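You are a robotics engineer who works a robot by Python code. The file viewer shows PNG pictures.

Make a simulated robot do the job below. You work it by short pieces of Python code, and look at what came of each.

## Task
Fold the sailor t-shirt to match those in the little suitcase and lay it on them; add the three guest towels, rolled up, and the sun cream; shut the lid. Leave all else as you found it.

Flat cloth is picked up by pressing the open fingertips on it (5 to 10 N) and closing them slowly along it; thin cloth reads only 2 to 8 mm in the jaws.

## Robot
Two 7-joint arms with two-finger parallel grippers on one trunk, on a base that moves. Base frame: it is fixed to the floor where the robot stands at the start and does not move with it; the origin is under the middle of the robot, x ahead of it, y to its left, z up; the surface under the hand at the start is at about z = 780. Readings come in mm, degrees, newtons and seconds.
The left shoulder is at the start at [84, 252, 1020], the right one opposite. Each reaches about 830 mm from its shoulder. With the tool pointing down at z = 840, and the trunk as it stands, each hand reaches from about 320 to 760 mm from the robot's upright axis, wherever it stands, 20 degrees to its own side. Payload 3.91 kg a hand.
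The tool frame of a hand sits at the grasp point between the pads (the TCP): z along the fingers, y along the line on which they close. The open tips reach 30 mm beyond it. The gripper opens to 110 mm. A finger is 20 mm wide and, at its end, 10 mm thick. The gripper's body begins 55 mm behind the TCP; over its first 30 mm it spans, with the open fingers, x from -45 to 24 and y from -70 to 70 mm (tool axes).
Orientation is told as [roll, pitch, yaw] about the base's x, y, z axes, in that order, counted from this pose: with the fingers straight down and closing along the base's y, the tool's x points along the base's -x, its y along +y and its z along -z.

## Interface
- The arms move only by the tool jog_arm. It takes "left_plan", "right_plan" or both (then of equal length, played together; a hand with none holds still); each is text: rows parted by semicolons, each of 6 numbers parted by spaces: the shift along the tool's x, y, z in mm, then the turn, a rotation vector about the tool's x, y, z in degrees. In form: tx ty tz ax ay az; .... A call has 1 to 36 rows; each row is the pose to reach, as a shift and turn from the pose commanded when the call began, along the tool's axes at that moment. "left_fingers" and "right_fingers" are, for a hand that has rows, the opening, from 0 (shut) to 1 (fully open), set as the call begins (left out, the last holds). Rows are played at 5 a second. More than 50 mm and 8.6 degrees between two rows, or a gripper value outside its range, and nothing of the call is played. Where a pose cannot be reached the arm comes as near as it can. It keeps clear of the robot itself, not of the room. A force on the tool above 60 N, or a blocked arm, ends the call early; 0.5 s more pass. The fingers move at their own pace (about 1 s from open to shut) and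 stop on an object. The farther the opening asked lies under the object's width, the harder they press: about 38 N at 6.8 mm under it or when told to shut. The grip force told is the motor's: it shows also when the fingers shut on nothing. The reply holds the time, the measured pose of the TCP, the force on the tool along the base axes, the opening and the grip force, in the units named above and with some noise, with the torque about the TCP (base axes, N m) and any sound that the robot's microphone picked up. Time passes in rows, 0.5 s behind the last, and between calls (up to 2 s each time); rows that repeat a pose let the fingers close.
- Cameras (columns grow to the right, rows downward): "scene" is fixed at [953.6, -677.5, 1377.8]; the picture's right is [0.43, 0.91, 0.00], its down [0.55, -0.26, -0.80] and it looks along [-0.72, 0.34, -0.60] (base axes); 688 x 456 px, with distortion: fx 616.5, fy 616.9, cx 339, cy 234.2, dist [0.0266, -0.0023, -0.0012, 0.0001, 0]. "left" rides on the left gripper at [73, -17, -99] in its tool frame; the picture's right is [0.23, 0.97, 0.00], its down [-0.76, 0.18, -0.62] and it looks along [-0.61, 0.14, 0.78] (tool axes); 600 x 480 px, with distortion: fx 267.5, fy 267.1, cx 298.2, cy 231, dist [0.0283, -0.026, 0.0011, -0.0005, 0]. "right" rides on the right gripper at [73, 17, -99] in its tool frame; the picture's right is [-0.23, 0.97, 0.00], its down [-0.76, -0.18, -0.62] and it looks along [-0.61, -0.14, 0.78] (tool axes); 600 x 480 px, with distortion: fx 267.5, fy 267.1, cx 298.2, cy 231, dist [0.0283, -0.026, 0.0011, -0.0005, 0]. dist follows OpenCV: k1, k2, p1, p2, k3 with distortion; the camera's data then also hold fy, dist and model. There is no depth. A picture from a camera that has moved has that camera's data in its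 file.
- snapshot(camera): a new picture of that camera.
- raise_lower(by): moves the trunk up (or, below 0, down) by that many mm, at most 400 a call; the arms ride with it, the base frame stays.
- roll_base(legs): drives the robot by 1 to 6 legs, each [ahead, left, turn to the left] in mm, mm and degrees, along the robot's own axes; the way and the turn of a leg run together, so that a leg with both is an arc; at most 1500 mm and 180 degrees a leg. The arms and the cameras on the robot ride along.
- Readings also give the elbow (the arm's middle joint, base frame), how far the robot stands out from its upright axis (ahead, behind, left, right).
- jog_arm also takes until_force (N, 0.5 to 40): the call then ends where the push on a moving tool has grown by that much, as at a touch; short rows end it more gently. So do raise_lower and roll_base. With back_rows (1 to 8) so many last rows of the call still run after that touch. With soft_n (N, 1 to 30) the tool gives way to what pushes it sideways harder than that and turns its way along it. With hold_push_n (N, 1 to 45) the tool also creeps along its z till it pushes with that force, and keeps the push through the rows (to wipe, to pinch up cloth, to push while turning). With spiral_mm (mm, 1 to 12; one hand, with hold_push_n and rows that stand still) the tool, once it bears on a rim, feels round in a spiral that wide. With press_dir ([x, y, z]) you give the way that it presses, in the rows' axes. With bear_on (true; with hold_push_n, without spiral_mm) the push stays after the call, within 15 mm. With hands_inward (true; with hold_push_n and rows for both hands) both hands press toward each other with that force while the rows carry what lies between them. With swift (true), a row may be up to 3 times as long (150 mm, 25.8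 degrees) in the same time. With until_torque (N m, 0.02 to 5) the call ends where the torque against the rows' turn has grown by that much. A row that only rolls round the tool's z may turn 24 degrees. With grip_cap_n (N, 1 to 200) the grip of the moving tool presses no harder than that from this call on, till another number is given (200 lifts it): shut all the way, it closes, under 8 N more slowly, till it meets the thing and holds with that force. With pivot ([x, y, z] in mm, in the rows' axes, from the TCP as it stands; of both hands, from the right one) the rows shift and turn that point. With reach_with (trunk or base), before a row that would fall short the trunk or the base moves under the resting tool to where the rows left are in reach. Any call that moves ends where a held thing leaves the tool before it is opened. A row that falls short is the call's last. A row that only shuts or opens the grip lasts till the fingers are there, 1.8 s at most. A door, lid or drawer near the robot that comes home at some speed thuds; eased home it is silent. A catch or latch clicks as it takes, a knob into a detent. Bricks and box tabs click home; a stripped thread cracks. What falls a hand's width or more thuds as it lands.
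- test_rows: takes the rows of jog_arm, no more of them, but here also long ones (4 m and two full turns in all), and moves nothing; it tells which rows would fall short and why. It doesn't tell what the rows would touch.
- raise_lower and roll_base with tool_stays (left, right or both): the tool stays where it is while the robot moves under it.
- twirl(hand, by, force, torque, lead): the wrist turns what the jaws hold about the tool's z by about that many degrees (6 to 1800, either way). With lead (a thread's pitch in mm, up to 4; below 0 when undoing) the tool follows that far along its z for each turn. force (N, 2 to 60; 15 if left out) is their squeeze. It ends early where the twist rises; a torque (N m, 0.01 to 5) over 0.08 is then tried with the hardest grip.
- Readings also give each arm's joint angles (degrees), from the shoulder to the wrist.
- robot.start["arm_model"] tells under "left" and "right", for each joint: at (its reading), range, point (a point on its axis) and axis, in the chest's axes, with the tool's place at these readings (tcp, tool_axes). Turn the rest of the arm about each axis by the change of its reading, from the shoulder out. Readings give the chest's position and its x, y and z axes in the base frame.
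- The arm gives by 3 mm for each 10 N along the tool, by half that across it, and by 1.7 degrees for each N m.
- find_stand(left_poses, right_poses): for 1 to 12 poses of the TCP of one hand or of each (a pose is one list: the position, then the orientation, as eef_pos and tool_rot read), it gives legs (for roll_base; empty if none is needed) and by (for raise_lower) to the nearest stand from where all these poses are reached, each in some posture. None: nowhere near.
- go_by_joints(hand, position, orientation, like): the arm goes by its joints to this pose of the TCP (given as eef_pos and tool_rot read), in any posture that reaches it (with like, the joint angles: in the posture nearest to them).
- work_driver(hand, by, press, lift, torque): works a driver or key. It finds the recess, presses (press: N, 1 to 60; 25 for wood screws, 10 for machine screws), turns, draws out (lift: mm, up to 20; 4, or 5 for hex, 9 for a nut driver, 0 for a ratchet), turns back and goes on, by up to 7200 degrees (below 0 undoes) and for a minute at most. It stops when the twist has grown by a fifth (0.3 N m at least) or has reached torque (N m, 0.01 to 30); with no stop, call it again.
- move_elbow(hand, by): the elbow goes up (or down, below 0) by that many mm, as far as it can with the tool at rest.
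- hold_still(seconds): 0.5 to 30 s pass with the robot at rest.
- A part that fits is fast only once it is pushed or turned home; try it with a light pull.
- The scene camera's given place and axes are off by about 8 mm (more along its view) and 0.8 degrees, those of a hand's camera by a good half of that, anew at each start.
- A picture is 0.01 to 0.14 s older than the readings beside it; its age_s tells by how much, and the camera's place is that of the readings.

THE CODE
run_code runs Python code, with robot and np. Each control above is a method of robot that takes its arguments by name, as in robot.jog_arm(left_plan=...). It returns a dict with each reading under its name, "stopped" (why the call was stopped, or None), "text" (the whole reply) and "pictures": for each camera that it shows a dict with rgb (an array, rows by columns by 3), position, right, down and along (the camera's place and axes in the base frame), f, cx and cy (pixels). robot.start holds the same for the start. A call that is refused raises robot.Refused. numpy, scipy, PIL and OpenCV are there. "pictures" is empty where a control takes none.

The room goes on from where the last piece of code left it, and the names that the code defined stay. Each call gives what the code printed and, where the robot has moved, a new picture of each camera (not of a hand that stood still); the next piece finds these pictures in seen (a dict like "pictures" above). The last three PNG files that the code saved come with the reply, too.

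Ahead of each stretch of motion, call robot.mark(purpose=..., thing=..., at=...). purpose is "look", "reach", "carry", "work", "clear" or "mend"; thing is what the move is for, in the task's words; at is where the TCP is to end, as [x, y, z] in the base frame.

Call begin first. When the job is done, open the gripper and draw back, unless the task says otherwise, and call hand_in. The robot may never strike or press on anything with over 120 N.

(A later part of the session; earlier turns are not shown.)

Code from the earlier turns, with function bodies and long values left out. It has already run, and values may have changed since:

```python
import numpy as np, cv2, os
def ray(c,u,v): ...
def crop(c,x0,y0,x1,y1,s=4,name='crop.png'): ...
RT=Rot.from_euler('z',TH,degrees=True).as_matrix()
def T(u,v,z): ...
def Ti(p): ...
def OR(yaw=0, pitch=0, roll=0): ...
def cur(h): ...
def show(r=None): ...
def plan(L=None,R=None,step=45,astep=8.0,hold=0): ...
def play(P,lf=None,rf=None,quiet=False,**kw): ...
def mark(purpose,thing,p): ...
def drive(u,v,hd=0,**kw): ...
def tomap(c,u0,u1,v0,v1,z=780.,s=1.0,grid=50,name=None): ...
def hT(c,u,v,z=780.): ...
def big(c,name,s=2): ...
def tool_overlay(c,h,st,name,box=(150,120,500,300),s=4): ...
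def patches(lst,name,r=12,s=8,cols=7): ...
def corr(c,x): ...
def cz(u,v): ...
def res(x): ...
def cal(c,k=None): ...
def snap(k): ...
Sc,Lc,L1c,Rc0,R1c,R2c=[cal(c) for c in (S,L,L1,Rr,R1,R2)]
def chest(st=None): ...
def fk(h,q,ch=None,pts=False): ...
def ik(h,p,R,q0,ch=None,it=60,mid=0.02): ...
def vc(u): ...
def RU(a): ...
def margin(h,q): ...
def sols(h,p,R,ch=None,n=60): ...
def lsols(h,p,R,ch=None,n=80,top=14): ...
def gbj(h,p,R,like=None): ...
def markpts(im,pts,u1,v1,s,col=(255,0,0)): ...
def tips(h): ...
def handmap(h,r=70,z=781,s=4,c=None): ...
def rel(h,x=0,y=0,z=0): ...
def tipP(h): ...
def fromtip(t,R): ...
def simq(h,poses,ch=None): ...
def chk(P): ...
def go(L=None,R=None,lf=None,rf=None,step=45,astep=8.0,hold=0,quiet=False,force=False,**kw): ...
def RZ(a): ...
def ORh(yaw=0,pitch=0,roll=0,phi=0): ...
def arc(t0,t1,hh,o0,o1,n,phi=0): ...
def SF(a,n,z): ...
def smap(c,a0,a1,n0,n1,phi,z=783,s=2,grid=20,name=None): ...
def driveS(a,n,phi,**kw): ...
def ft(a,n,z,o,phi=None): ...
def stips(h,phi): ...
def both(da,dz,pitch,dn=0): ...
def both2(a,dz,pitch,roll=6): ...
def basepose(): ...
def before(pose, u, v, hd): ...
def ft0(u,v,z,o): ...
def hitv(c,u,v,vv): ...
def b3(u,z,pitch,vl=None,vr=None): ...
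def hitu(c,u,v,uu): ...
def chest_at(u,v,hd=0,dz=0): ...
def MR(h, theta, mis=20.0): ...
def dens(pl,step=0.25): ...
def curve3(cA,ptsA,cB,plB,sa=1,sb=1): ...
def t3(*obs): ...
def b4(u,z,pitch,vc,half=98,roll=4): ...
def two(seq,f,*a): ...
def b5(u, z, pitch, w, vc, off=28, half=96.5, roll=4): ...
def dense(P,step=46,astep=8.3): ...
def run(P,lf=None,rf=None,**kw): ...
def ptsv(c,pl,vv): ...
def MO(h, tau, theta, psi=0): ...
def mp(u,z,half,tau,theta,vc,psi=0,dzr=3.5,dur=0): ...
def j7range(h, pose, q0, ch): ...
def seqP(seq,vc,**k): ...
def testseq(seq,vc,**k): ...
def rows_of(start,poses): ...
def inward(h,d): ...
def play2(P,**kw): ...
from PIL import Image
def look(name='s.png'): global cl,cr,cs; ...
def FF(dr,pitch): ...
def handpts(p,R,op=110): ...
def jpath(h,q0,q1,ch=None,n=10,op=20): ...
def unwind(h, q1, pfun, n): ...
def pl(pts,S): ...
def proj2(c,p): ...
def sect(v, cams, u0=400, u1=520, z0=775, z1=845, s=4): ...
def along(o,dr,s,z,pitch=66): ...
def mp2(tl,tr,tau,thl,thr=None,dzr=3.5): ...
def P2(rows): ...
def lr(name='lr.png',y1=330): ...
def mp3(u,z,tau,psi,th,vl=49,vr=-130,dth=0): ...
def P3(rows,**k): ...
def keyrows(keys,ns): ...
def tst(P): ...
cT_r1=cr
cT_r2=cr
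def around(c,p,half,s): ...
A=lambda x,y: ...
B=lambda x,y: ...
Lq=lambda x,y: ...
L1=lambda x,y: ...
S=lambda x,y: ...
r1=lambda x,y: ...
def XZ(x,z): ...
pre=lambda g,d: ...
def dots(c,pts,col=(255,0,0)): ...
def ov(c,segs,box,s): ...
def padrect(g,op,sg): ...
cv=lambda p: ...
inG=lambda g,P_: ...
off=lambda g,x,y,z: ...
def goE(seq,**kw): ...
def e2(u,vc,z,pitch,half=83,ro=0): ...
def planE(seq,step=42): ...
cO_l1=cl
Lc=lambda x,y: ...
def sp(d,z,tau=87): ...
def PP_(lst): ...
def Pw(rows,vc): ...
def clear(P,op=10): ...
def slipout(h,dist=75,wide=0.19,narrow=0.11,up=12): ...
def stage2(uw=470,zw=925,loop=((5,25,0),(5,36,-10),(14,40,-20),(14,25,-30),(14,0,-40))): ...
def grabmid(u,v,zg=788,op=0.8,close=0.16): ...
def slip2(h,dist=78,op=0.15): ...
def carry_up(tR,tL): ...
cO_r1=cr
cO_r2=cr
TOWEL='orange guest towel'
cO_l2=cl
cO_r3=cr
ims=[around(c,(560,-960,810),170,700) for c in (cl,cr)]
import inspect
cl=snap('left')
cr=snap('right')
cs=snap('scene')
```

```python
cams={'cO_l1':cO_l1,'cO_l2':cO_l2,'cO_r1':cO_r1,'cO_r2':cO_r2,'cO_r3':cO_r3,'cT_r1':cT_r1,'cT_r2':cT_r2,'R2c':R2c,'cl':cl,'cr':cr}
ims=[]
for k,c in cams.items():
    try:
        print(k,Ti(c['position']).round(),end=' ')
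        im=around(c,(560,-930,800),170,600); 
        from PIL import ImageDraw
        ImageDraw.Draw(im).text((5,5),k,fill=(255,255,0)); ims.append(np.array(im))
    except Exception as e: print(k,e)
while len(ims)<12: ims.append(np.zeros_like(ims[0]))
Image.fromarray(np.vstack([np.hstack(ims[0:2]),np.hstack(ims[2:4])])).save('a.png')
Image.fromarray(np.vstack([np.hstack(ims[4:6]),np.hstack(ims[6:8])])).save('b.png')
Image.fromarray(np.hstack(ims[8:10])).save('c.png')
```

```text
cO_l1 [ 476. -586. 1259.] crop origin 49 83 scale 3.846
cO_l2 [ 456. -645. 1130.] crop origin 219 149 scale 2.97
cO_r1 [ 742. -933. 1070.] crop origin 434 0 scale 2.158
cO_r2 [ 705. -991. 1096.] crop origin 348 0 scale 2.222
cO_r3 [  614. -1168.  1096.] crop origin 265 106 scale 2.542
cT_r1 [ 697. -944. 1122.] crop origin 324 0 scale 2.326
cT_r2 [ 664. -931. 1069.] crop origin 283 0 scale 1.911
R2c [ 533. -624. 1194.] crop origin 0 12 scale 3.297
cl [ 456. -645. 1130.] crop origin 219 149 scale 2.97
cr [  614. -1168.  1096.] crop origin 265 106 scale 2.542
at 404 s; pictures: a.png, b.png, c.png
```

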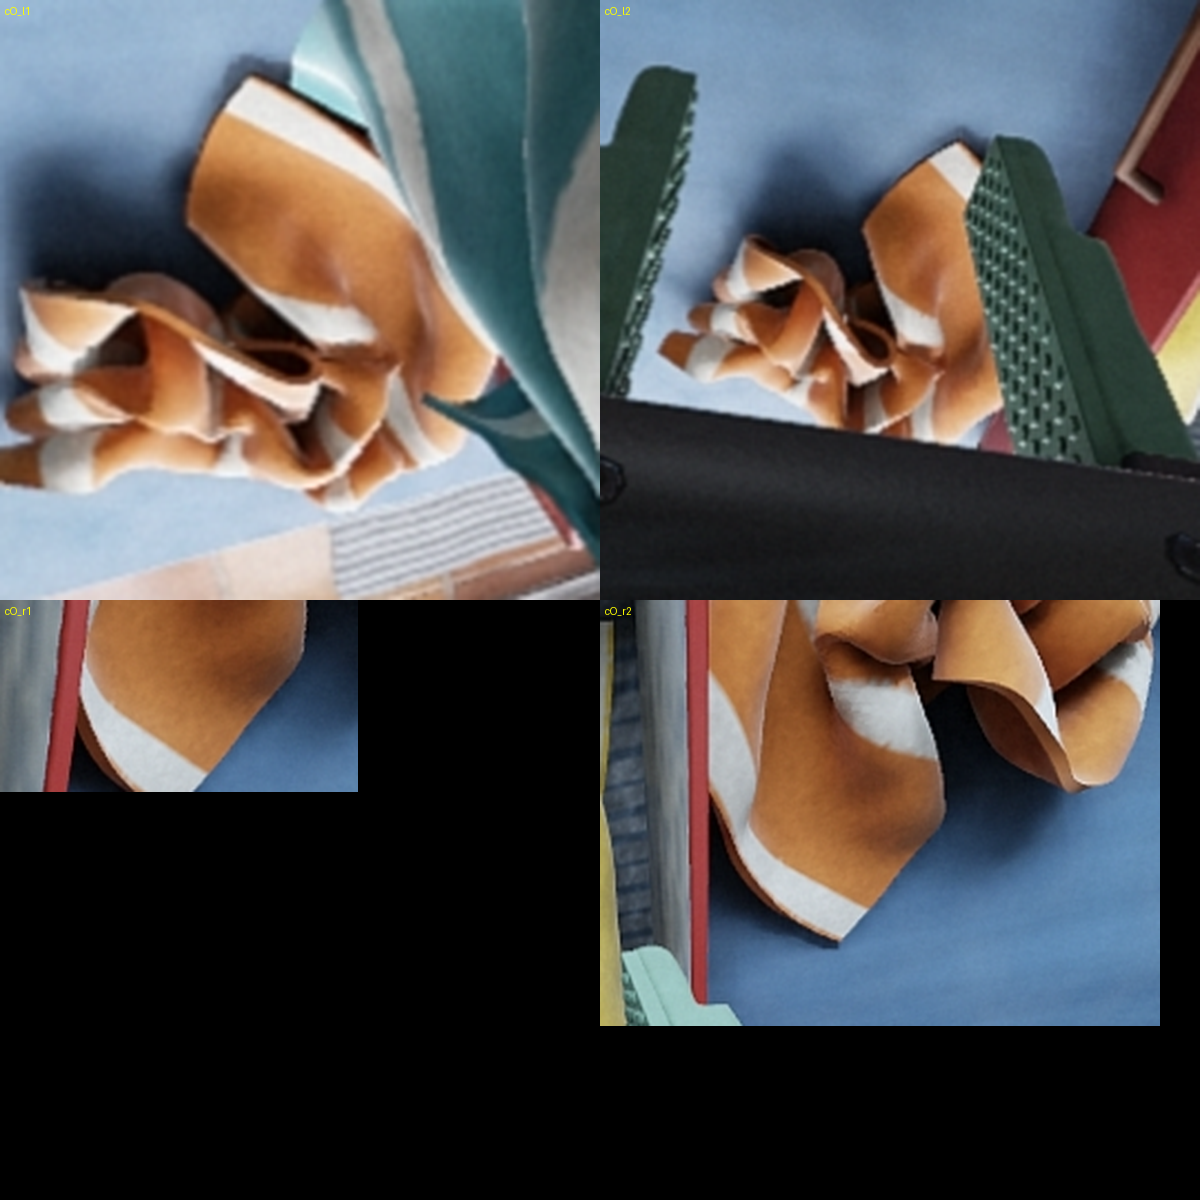

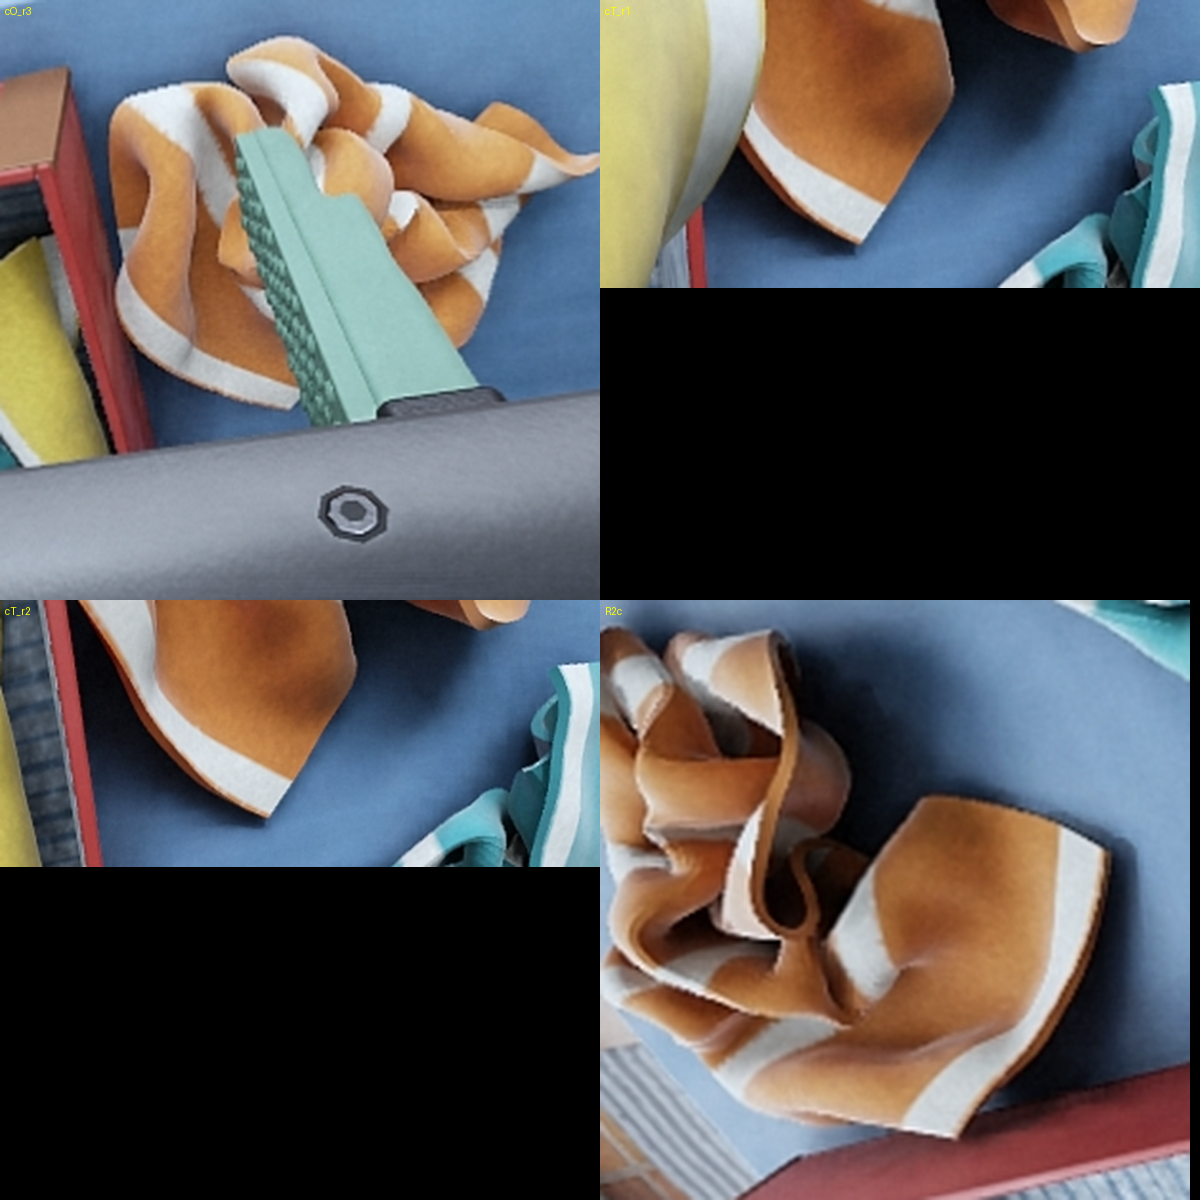

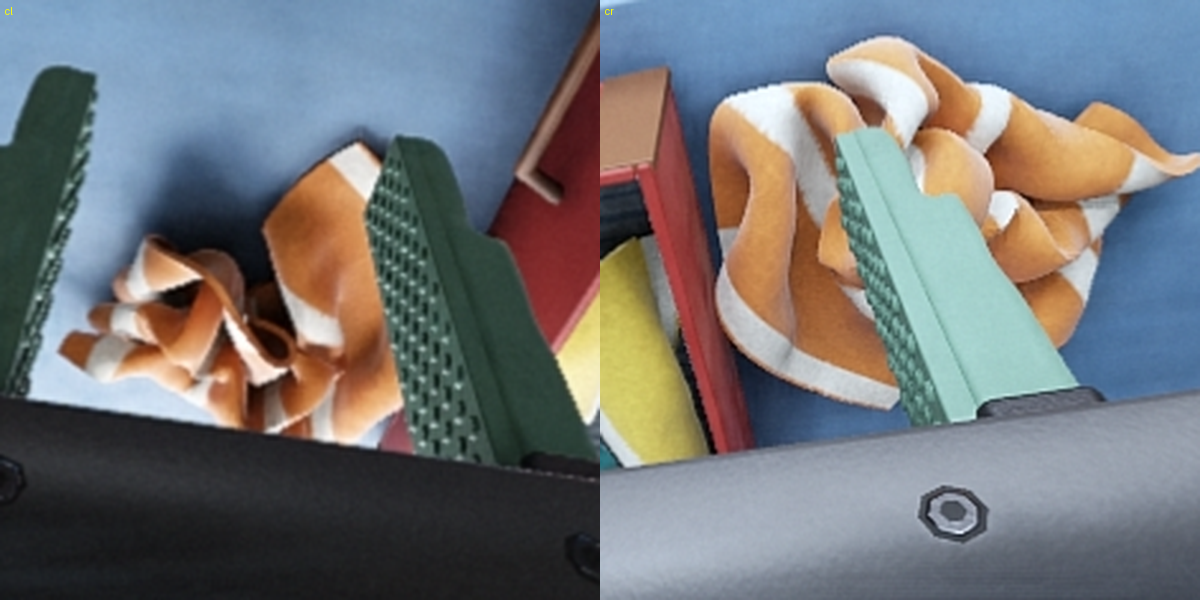

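```python
ims=[]
for c in (cO_r2,cT_r2,R2c,cl):
    m=tomap(c,480,680,-1000,-780,z=790.,s=3,grid=20)
    ims.append(np.array(m))
print(ims[0].shape)
Image.fromarray(np.vstack([np.hstack(ims[:2]),np.hstack(ims[2:])])).save('a.png')
```

```text
(600, 660, 3)
at 404 s; pictures: a.png
```

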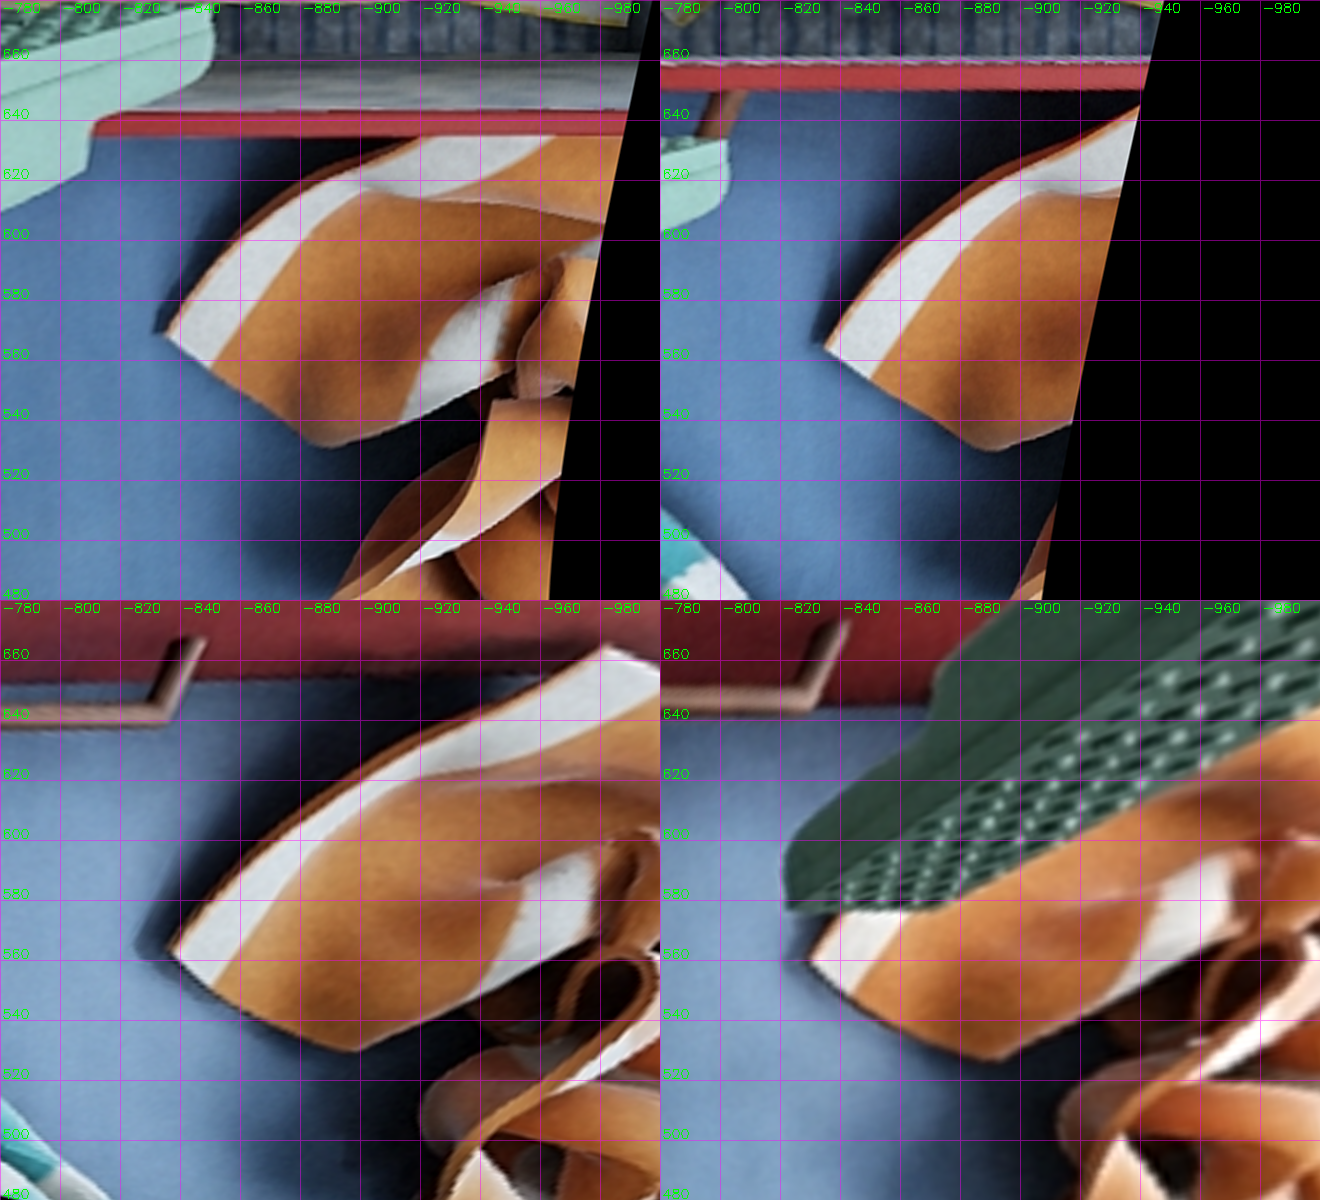

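```python
fn=inspect.getsourcefile(grabmid) or grabmid.__code__.co_filename
print(fn, slipout.__code__.co_filename, planE.__code__.co_filename, slip2.__code__.co_filename, Pw.__code__.co_filename)
import linecache
ks=[k for k in linecache.cache if k[:4]==fn[:4]]
print(len(ks),ks[-8:])
```

```text
code157 code148 code133 code158 code144
172 ['code164', 'code165', 'code166', 'code167', 'code168', 'code169', 'code170', 'code171']
at 404 s; pictures: none, as the robot has not moved
```

```python
def SO(h,a,tau=87): return RZ(a)@MO(h,tau,180)
print((RT.T@SO('left',0)).round(2)); print((RT.T@OR(-180,0,0)).round(2))
cA=np.array([561,-832.]); aL=52.; ew=np.array([np.sin(np.radians(aL)),-np.cos(np.radians(aL))]); en=np.array([-np.cos(np.radians(aL)),-np.sin(np.radians(aL))])
tA=cA+ew*21+en*14; print(tA,ew,en)
gA=fromtip((*tA,783),SO('left',aL))
PL=plan([(gA[0]+T(-8,12,75),gA[1]),gA],None,40)
print(len(PL['left']),tst(PL)); print(simq('left',PL['left'])[-1]); print(handpts(*gA,55).round().astype(int).tolist())
for a in (0,20,35,50):
    g=fromtip((595,-915,786),SO('right',a))
    PR=plan(None,[(g[0]+T(0,-20,75),g[1]),g],40)
    print(a,len(PR['right']),tst(PR)); print(simq('right',PR['right'])[-1])
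```

```text
[[ 1.    0.    0.  ]
 [ 0.   -1.   -0.05]
 [-0.    0.05 -1.  ]]
[[ 1.  0.  0.]
 [ 0. -1.  0.]
 [ 0.  0. -1.]]
[ 568.92896517 -855.96104153] [ 0.78801075 -0.61566148] [-0.61566148 -0.78801075]
8 every row is in reach
([127, 14, -96, 89, 91, -82, -53], np.float64(0.0), [449.0, -562.0, 1032.0], [560.0, -849.0, 1003.0])
[[483, -846, 864], [481, -845, 894], [593, -932, 872], [592, -931, 902], [525, -791, 864], [524, -790, 894], [635, -877, 872], [634, -876, 902], [533, -841, 781], [592, -887, 785], [546, -825, 781], [605, -871, 785], [619, -781, 912], [632, -813, 913], [585, -776, 910]]
0 14 every row is in reach
([126, 18, -95, 85, 93, -83, -114], np.float64(0.0), [445.0, -1196.0, 1027.0], [595.0, -927.0, 1006.0])
20 16 every row is in reach
([125, 18, -94, 84, 93, -84, -134], np.float64(0.0), [446.0, -1193.0, 1024.0], [599.0, -926.0, 1006.0])
35 18 every row is in reach
([125, 17, -93, 83, 93, -86, -150], np.float64(0.0), [446.0, -1191.0, 1021.0], [602.0, -924.0, 1006.0])
50 20 every row is in reach
([124, 17, -92, 82, 93, -87, -165], np.float64(0.0), [447.0, -1188.0, 1019.0], [604.0, -922.0, 1006.0])
at 404 s; pictures: scene
```

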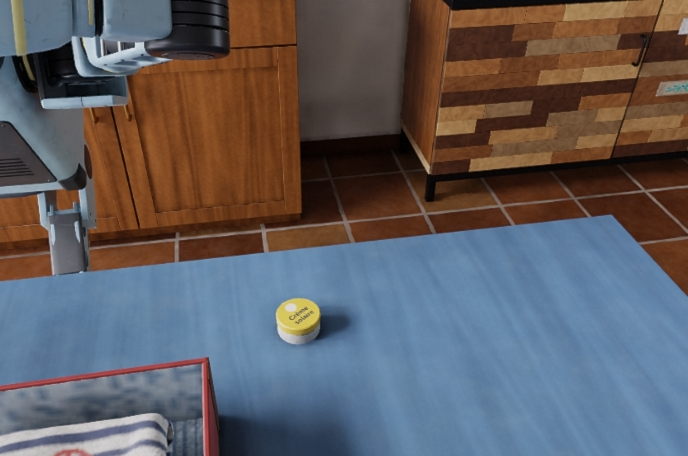

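```python
tA=cA+ew*20+en*14
gA=fromtip((*tA,783),SO('left',aL))
mark('reach',TOWEL,gA[0])
r=go(L=[(gA[0]+T(-12,16,105),gA[1]),(gA[0]+T(-2,2,48),gA[1])],lf=0.53,step=40)
cl=snap('left'); cr=snap('right')
def padtips(g,op):
    p,R=g; return [[Ti(p+R@np.array([x,sg*y,30])) for x,y in [(-10,op/2),(10,op/2),(10,op/2+10),(-10,op/2+10),(-10,op/2)]] for sg in (1,-1)]
a=ov(cl,[(x,(255,0,0)) for x in padtips(gA,58)],(130,20,480,300),3)
Image.fromarray(a).save('a.png')
tomap(cl,480,680,-1000,-780,z=790.,s=3,grid=20,name='m.png')
```

```text
| left joints allow a turn about the tool's z of: [110.0, -250.0]
l uvz [ 565.2 -852.2  860.6] zaxis [ 0.04 -0.03 -1.  ] yaxis [ 0.79 -0.61  0.05] F [-0.   0.4  0.7] open 57.8 gf 0.1 q [130, 15, -93, 90, 94, -86, -53] elb [ 447. -557. 1055.]
r uvz [  631.8 -1102.   1002.6] zaxis [ 0.03 -0.01 -1.  ] yaxis [-1.   -0.01 -0.03] F [ 0.1  0.1 -0.5] open 60.2 gf 0.2 q [145, 35, -94, 79, 104, -100, -46] elb [  390. -1289.  1124.]
t 405.7 base uv [  36. -867.] hd 0.2 chest [ 103. -869. 1034.] travel [-283.0, 232.0] out [650.0, 320.0, 370.0, 490.0]
at 406 s; pictures: scene, left, a.png, m.png
```

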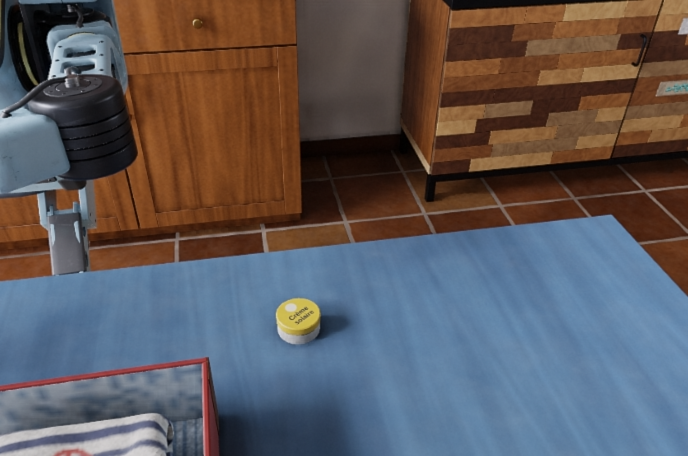

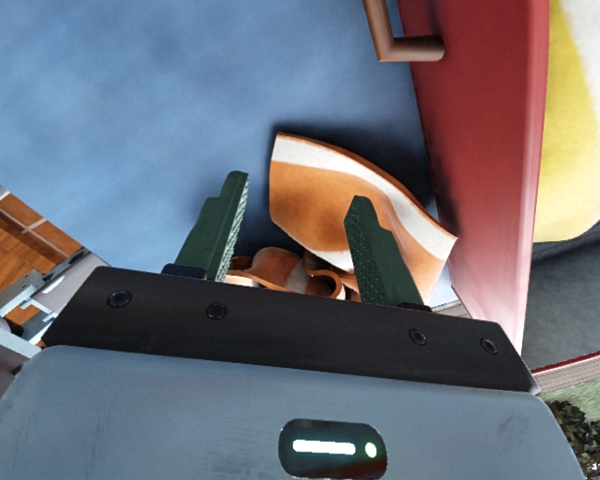

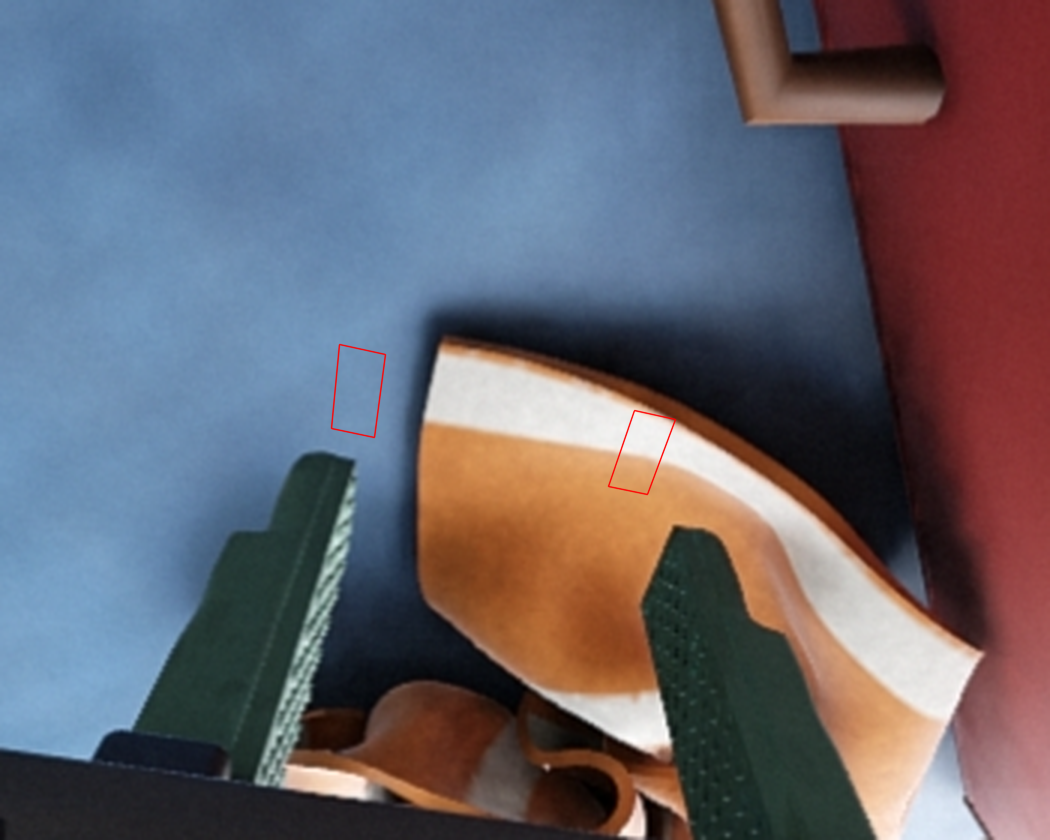

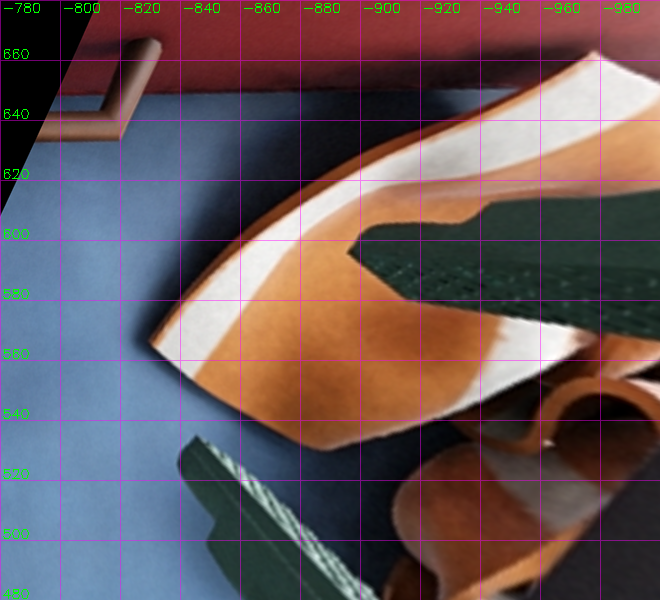

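```python
cO_l3=cl
RA=SO('left',aL); tA=np.array([571,-854.5])
r=play2({'left':[fromtip((*tA,z),RA) for z in (815,800,790,783)]},quiet=True)
r=play2({'left':[fromtip((*tA,783),RA)]*3},hold_push_n=7)
print(tipP('left')); c1=snap('left')
L0=cur('left')
r=play2({'left':[(L0[0]+T(ew[0]*d,ew[1]*d,0),L0[1]) for d in (1,2,3,4,5,5,5)]},lf=0,hold_push_n=7,grip_cap_n=35)
cl=snap('left'); cr=snap('right'); print(tipP('left'))
Image.fromarray(np.hstack([c1['rgb'][60:300,160:480],cl['rgb'][60:300,160:480]])).resize((1600,600),Image.LANCZOS).save('a.png')
crop(cr,260,100,520,290,4,'b.png')
```

```text
| left joints allow a turn about the tool's z of: [110.0, -220.0]
  | left joints allow a turn about the tool's z of: [110.0, -220.0]
l uvz [ 569.8 -853.3  810. ] zaxis [ 0.04 -0.03 -1.  ] yaxis [ 0.79 -0.61  0.05] F [-0.2  1.   8.6] open 57.8 gf 0.2 q [126, 15, -96, 89, 90, -82, -54] elb [ 449. -561. 1030.]
r uvz [  631.2 -1102.   1003. ] zaxis [ 0.03 -0.01 -1.  ] yaxis [-1.   -0.01 -0.03] F [-0.1  0.1 -0.4] open 60.2 gf 0.0 q [145, 35, -94, 79, 104, -100, -46] elb [  390. -1289.  1124.]
t 407.7 base uv [  36. -867.] hd 0.2 chest [ 102. -868. 1034.] travel [-283.0, 232.0] out [650.0, 320.0, 370.0, 490.0]
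[ 571.0454273  -854.33055904  780.04389989]
  | left joints allow a turn about the tool's z of: [110.0, -220.0]
l uvz [ 574.  -857.   810.5] zaxis [ 0.04 -0.04 -1.  ] yaxis [ 0.79 -0.61  0.06] F [-0.2  1.3  7.9] open 9.9 gf 34.9 q [126, 14, -96, 87, 90, -82, -54] elb [ 449. -566. 1028.]
r uvz [  631.3 -1101.9  1002.8] zaxis [ 0.03 -0.01 -1.  ] yaxis [-1.   -0.01 -0.03] F [-0.5 -0.1 -0.6] open 60.2 gf 0.1 q [145, 35, -94, 79, 104, -100, -46] elb [  390. -1289.  1124.]
t 409.5 base uv [  36. -867.] hd 0.2 chest [ 103. -868. 1034.] travel [-283.0, 232.0] out [650.0, 320.0, 360.0, 490.0]
[ 575.25732201 -858.15539501  780.54695956]
at 410 s; pictures: scene, left, a.png, b.png
```

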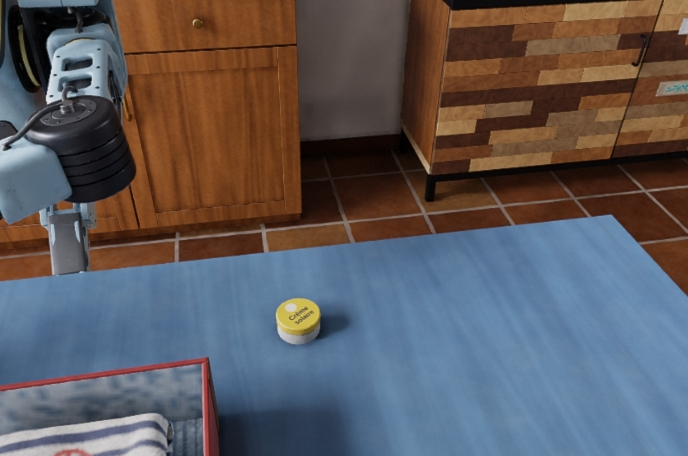

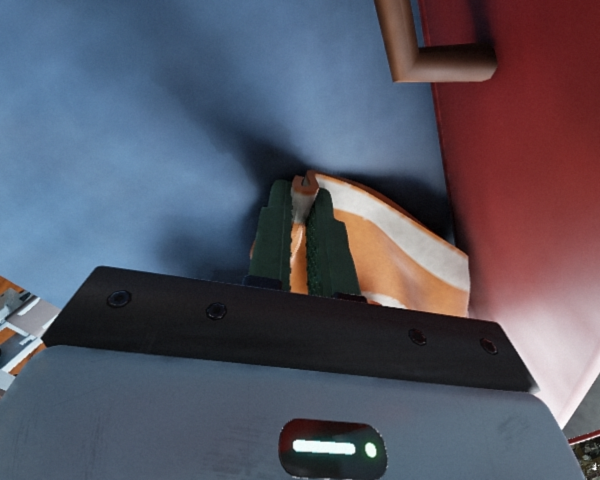

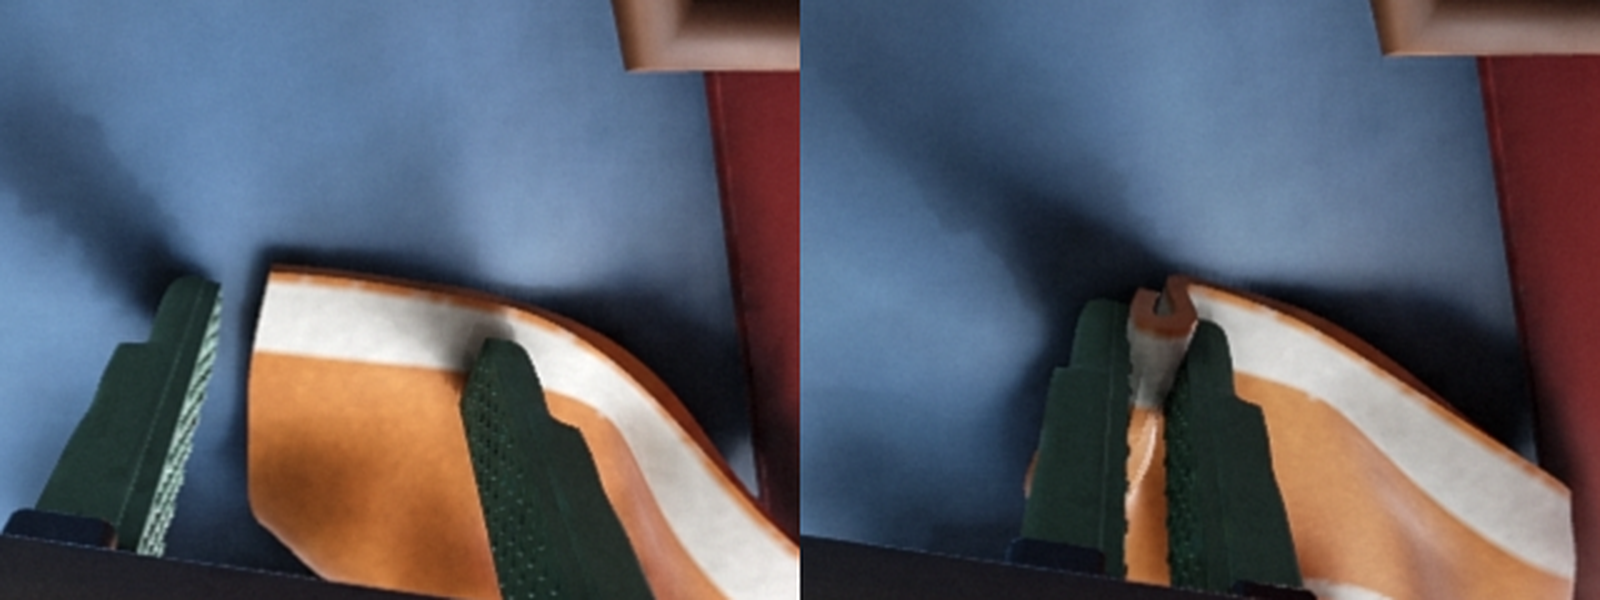

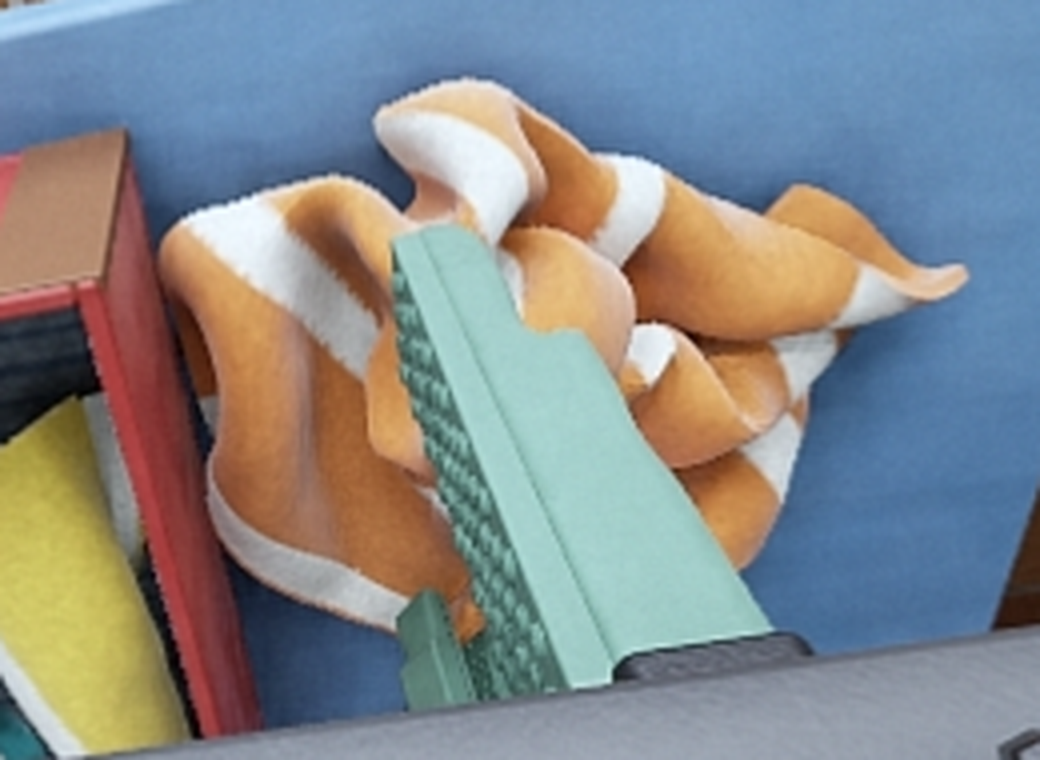

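```python
WL=[fromtip((572,-854,800),SO('left',51)),fromtip((556,-826,850),SO('left',46)),fromtip((538,-772,872),SO('left',34))]
WR=[ft0(630,-1098,970,(82,0,0))]
t0=tipP('right'); n=12
PR=[fromtip(t0+(np.array((598,-1025,945))-t0)*(k/n),SO('right',-90+96*k/n,90-3*k/n)) for k in range(1,n+1)]
fL=pl([tipP('left'),(573,-855,798),(556,-826,850),(538,-772,872)],[0,.18,.55,1])
PL=[fromtip(fL(k/n),SO('left',52-18*(k/n)**1.3)) for k in range(1,n+1)]
P={'left':PL,'right':PR}; print(tst(P)); clear(P,60)
mark('work',TOWEL,PL[-1][0])
r=play2(P,lf=0,rf=0.53)
cl=snap('left'); cr=snap('right')
Image.fromarray(np.hstack([cl['rgb'][20:320,150:550],cr['rgb'][20:320,80:480]])).resize((1600,600),Image.LANCZOS).save('a.png')
```

```text
every row is in reach
left low [787, 795, 806, 817, 829, 841, 850, 854, 858, 862, 866, 870] over case [877, 885, 896, 908, 919, 973, '-', '-', '-', '-', '-', '-']
right low [970, 968, 965, 963, 960, 958, 955, 953, 950, 948, 945, 943] over case [970, 968, 966, 964, 962, 959, 957, 955, 953, 1037, 1035, 1026]
  | left joints allow a turn about the tool's z of: [100.0, -260.0]
  | right joints allow a turn about the tool's z of: [310.0, -40.0]
l uvz [ 537.1 -770.2  898.6] zaxis [ 0.03 -0.04 -1.  ] yaxis [ 0.56 -0.83  0.05] F [0.1 0.2 0.1] open 9.9 gf 35.1 q [133, 30, -90, 104, 98, -90, -72] elb [ 419. -476. 1069.]
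r uvz [  598.7 -1026.4   974.6] zaxis [-0.    0.05 -1.  ] yaxis [ 0.11 -0.99 -0.05] F [-0.2 -0.1 -0.5] open 57.5 gf 0.0 q [138, 32, -86, 86, 103, -99, -129] elb [  410. -1269.  1097.]
t 412.4 base uv [  36. -867.] hd 0.2 chest [ 103. -868. 1034.] travel [-283.0, 232.0] out [660.0, 320.0, 450.0, 470.0]
at 412 s; pictures: scene, right, left, a.png
```

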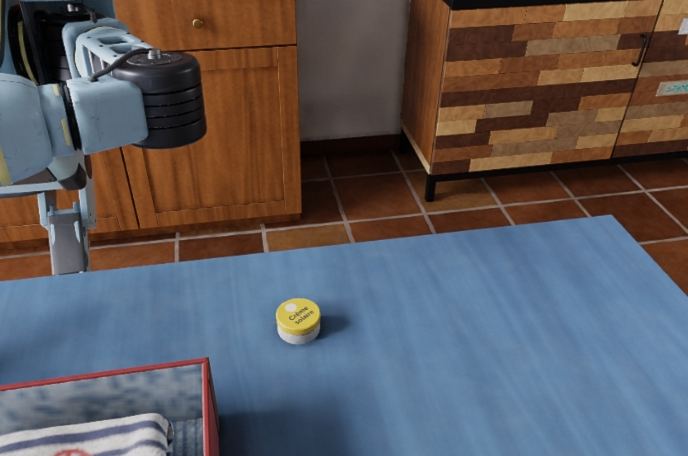

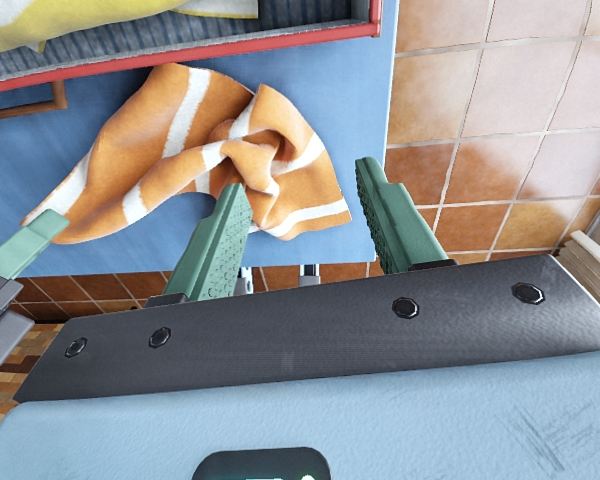

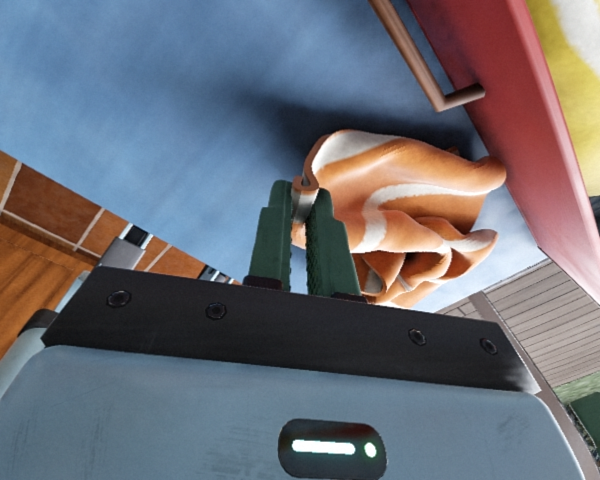

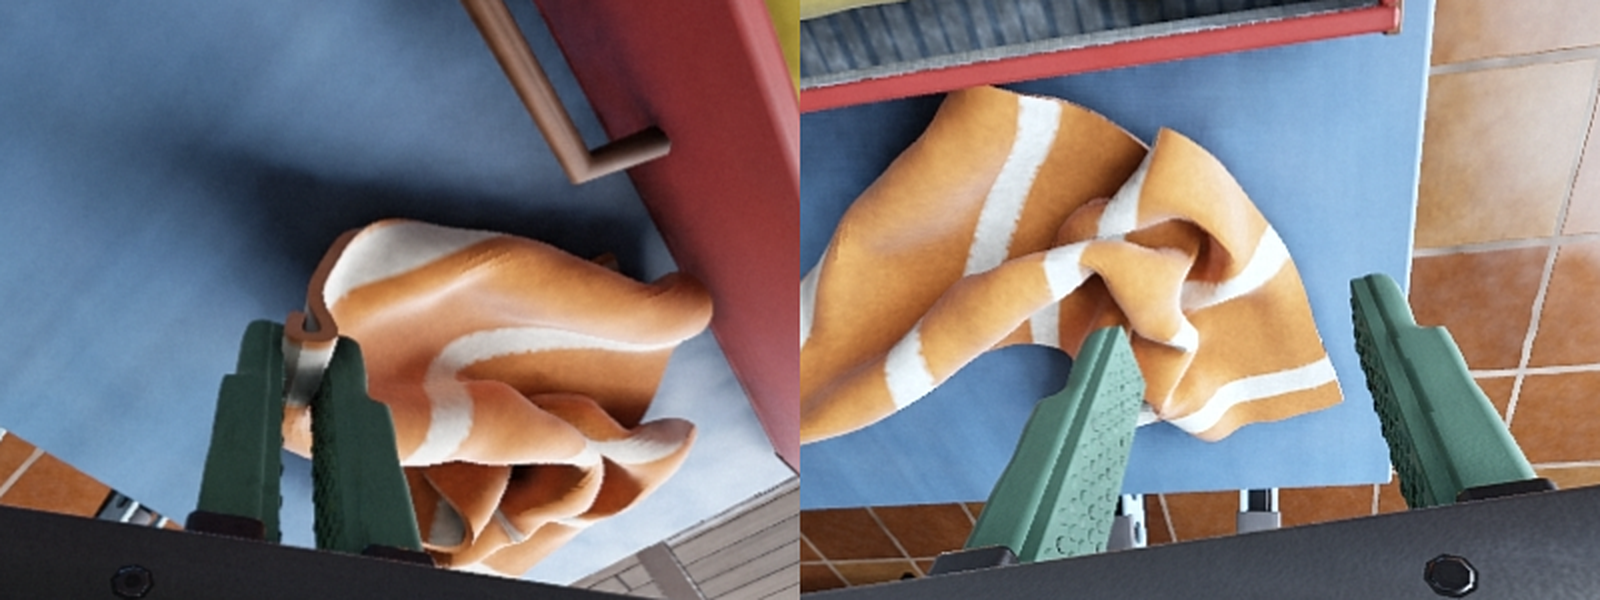

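```python
cO_r4=cr; cO_l4=cl
n=6
fL=pl([tipP('left'),(548,-774,935),(556,-778,1000)],[0,.5,1])
PL=[fromtip(fL(k/n),SO('left',34-8*k/n,87-12*k/n)) for k in range(1,n+1)]
P={'left':PL}; print(tst(P))
mark('work',TOWEL,PL[-1][0])
r=play2(P,lf=0)
cl=snap('left'); cr=snap('right')
Image.fromarray(np.hstack([cl['rgb'][20:320,150:550],cr['rgb'][20:320,0:400]])).resize((1600,600),Image.LANCZOS).save('a.png')
```

```text
every row is in reach
  | left joints allow a turn about the tool's z of: [90.0, -270.0]
l uvz [ 552.5 -771.7 1029.9] zaxis [ 0.11 -0.23 -0.97] yaxis [ 0.42 -0.87  0.26] F [ 0.1  0.4 -0.2] open 10.2 gf 35.2 q [142, 32, -80, 98, 106, -92, -85] elb [ 402. -465. 1116.]
r uvz [  598.8 -1026.8   974.9] zaxis [-0.    0.05 -1.  ] yaxis [ 0.1  -0.99 -0.05] F [-0.2  0.3 -0.3] open 57.5 gf 0.0 q [139, 32, -86, 86, 103, -99, -129] elb [  409. -1270.  1097.]
t 414.2 base uv [  36. -867.] hd 0.2 chest [ 103. -868. 1034.] travel [-283.0, 232.0] out [660.0, 320.0, 470.0, 470.0]
at 414 s; pictures: scene, left, a.png
```

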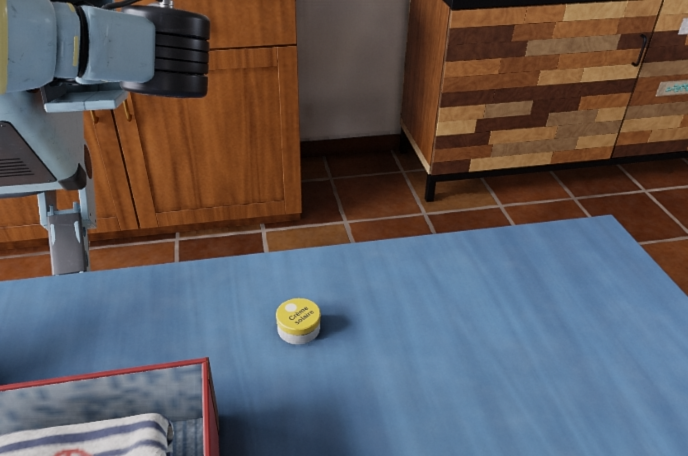

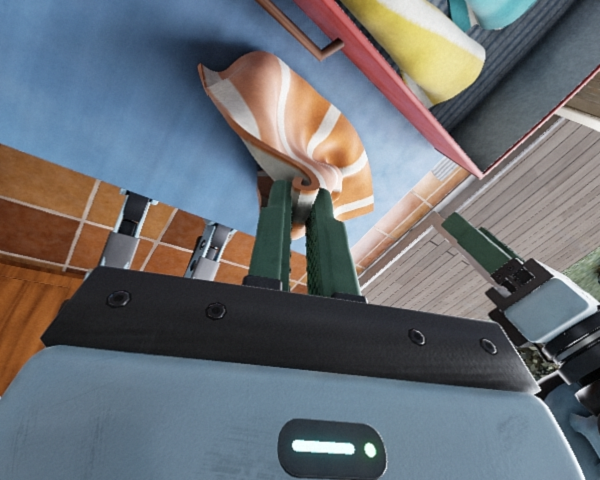

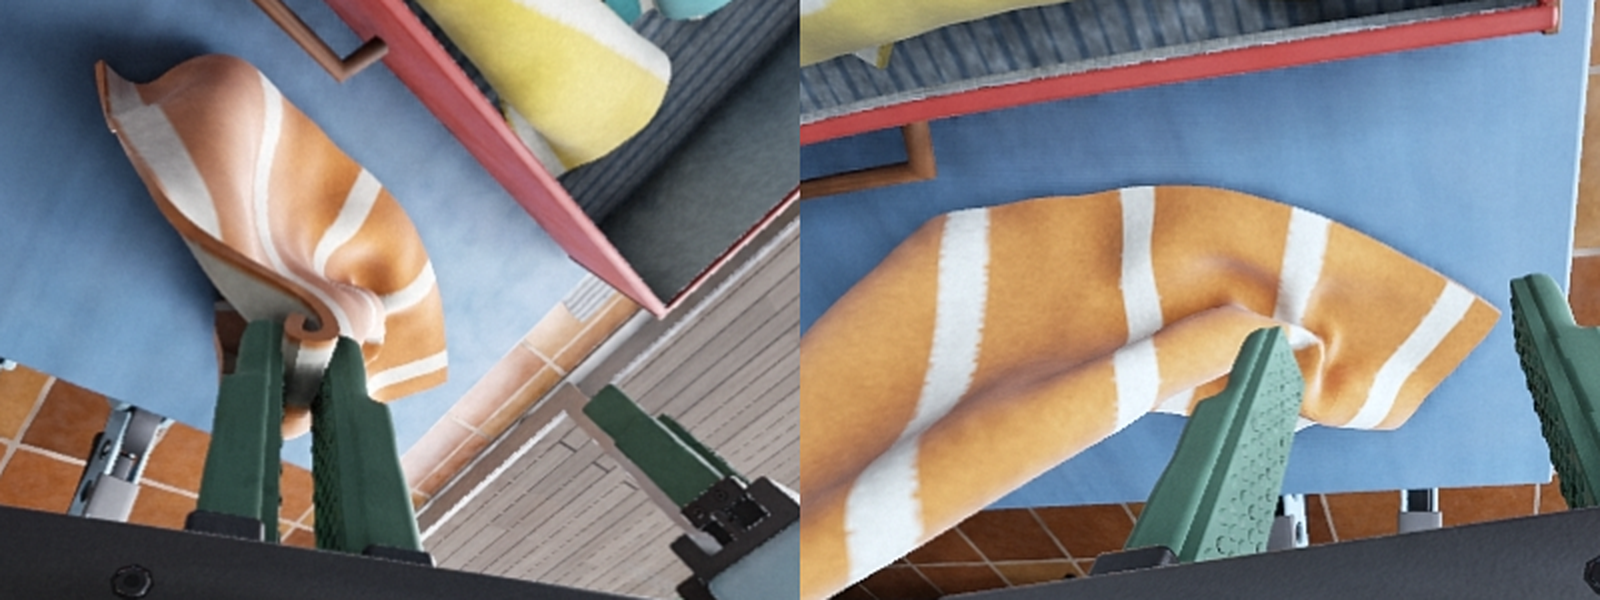

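```python
cO_r5=cr; cO_l5=cl
crop(cl,170,30,400,250,4.5,'a.png'); crop(cr,0,80,380,300,3.2,'b.png')
tp=T(*tipP('left')); cp=np.array(cl['position']); print(Ti(cp).round())
for px in [(199,65),(207,87),(220,73),(255,52),(278,56),(331,103)]:
    d=ray(cl,*px); print(px,[(Ti(cp+d*s).round().astype(int).tolist(),int(np.linalg.norm(cp+d*s-tp))) for s in (260,290,320,350)])
print('s1',t3((cl,281,57),(cr,84,124)),'s2',t3((cl,335,106),(cr,169,113)),'s3',t3((cl,365,155),(cr,256,125)),'c',t3((cl,373,210),(cr,350,176)))
for tgt,a in [((567,-793),55),((567,-723),55),((567,-723),70),((567,-723),85),((567,-660),70)]:
    g=fromtip((*tgt,786),SO('right',a))
    PR=plan(None,[(g[0]+T(0,-20,75),g[1]),g],40)
    print(tgt,a,len(PR['right']),tst(PR)[:200]); print(simq('right',PR['right'])[-1])
```

```text
[ 603. -702. 1122.]
(199, 65) [([561, -718, 866], 148), ([556, -720, 836], 174), ([551, -722, 807], 202), ([546, -724, 777], 230)]
(207, 87) [([550, -730, 869], 141), ([544, -733, 840], 168), ([538, -736, 810], 195), ([532, -740, 781], 224)]
(220, 73) [([565, -734, 867], 141), ([561, -737, 837], 168), ([557, -741, 808], 196), ([552, -745, 778], 225)]
(255, 52) [([594, -748, 866], 143), ([593, -754, 837], 170), ([592, -759, 807], 197), ([591, -765, 778], 226)]
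(278, 56) [([603, -764, 870], 140), ([603, -771, 840], 167), ([603, -778, 811], 195), ([603, -786, 782], 223)]
(331, 103) [([603, -817, 889], 127), ([604, -830, 862], 155), ([604, -844, 835], 184), ([604, -857, 808], 213)]
s1 (array([ 605., -787.,  789.]), 0.4) s2 (array([ 604.5, -878.2,  779.5]), 0.1) s3 (array([ 582.8, -967.2,  780.2]), 1.1) c (array([  517.6, -1064.8,   781.5]), 0.7)
(567, -793) 55 9 right hand would fall short: row 7, 8, 9 (row 7: the arm would meet the other arm; short by 36.0 mm and 8.0 degrees; the last pose is in reach with the trunk moved by 50.0 mm; with reach_with the robo
([124, -1, -92, 70, 93, -87, -163], np.float64(0.0), [452.0, -1082.0, 1019.0], [576.0, -800.0, 1006.0])
(567, -723) 55 10 right hand would fall short: row 6, 7, 8, 9, 10 (row 6: the arm would meet the other arm; short by 32.0 mm and 5.0 degrees; no clear posture reaches the last pose from here; it does with the base 100.
([124, -16, -93, 52, 94, -87, -167], np.float64(0.0), [432.0, -1002.0, 1018.0], [576.0, -730.0, 1006.0])
(567, -723) 70 11 right hand would fall short: row 6, 7, 8, 9, 10, 11 (row 6: the arm would meet the other arm; short by 8.0 mm and 2.0 degrees; no clear posture reaches the last pose from here; it does with the base 1
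([118, -6, -83, 59, 82, -92, -168], np.float64(97.1), [446.0, -1056.0, 992.0], [607.0, -793.0, 1006.0])
(567, -723) 85 12 right hand would fall short: row 7, 8, 9, 10, 11, 12 (row 7: the arm would meet the other arm; short by 19.0 mm and 5.0 degrees; no clear posture reaches the last pose from here; it does with the base
([118, -4, -83, 71, 76, -90, -168], np.float64(107.0), [449.0, -1070.0, 991.0], [560.0, -783.0, 1015.0])
(567, -660) 70 11 right hand would fall short: row 5, 6, 7, 8, 9, 10, 11 (row 5: the arm would meet the other arm; short by 10.0 mm and 2.0 degrees; no clear posture reaches the last pose from here; it does with the ba
([121, -17, -86, 45, 83, -88, -168], np.float64(108.8), [429.0, -996.0, 1005.0], [601.0, -739.0, 1007.0])
at 415 s; pictures: scene, a.png, b.png
```

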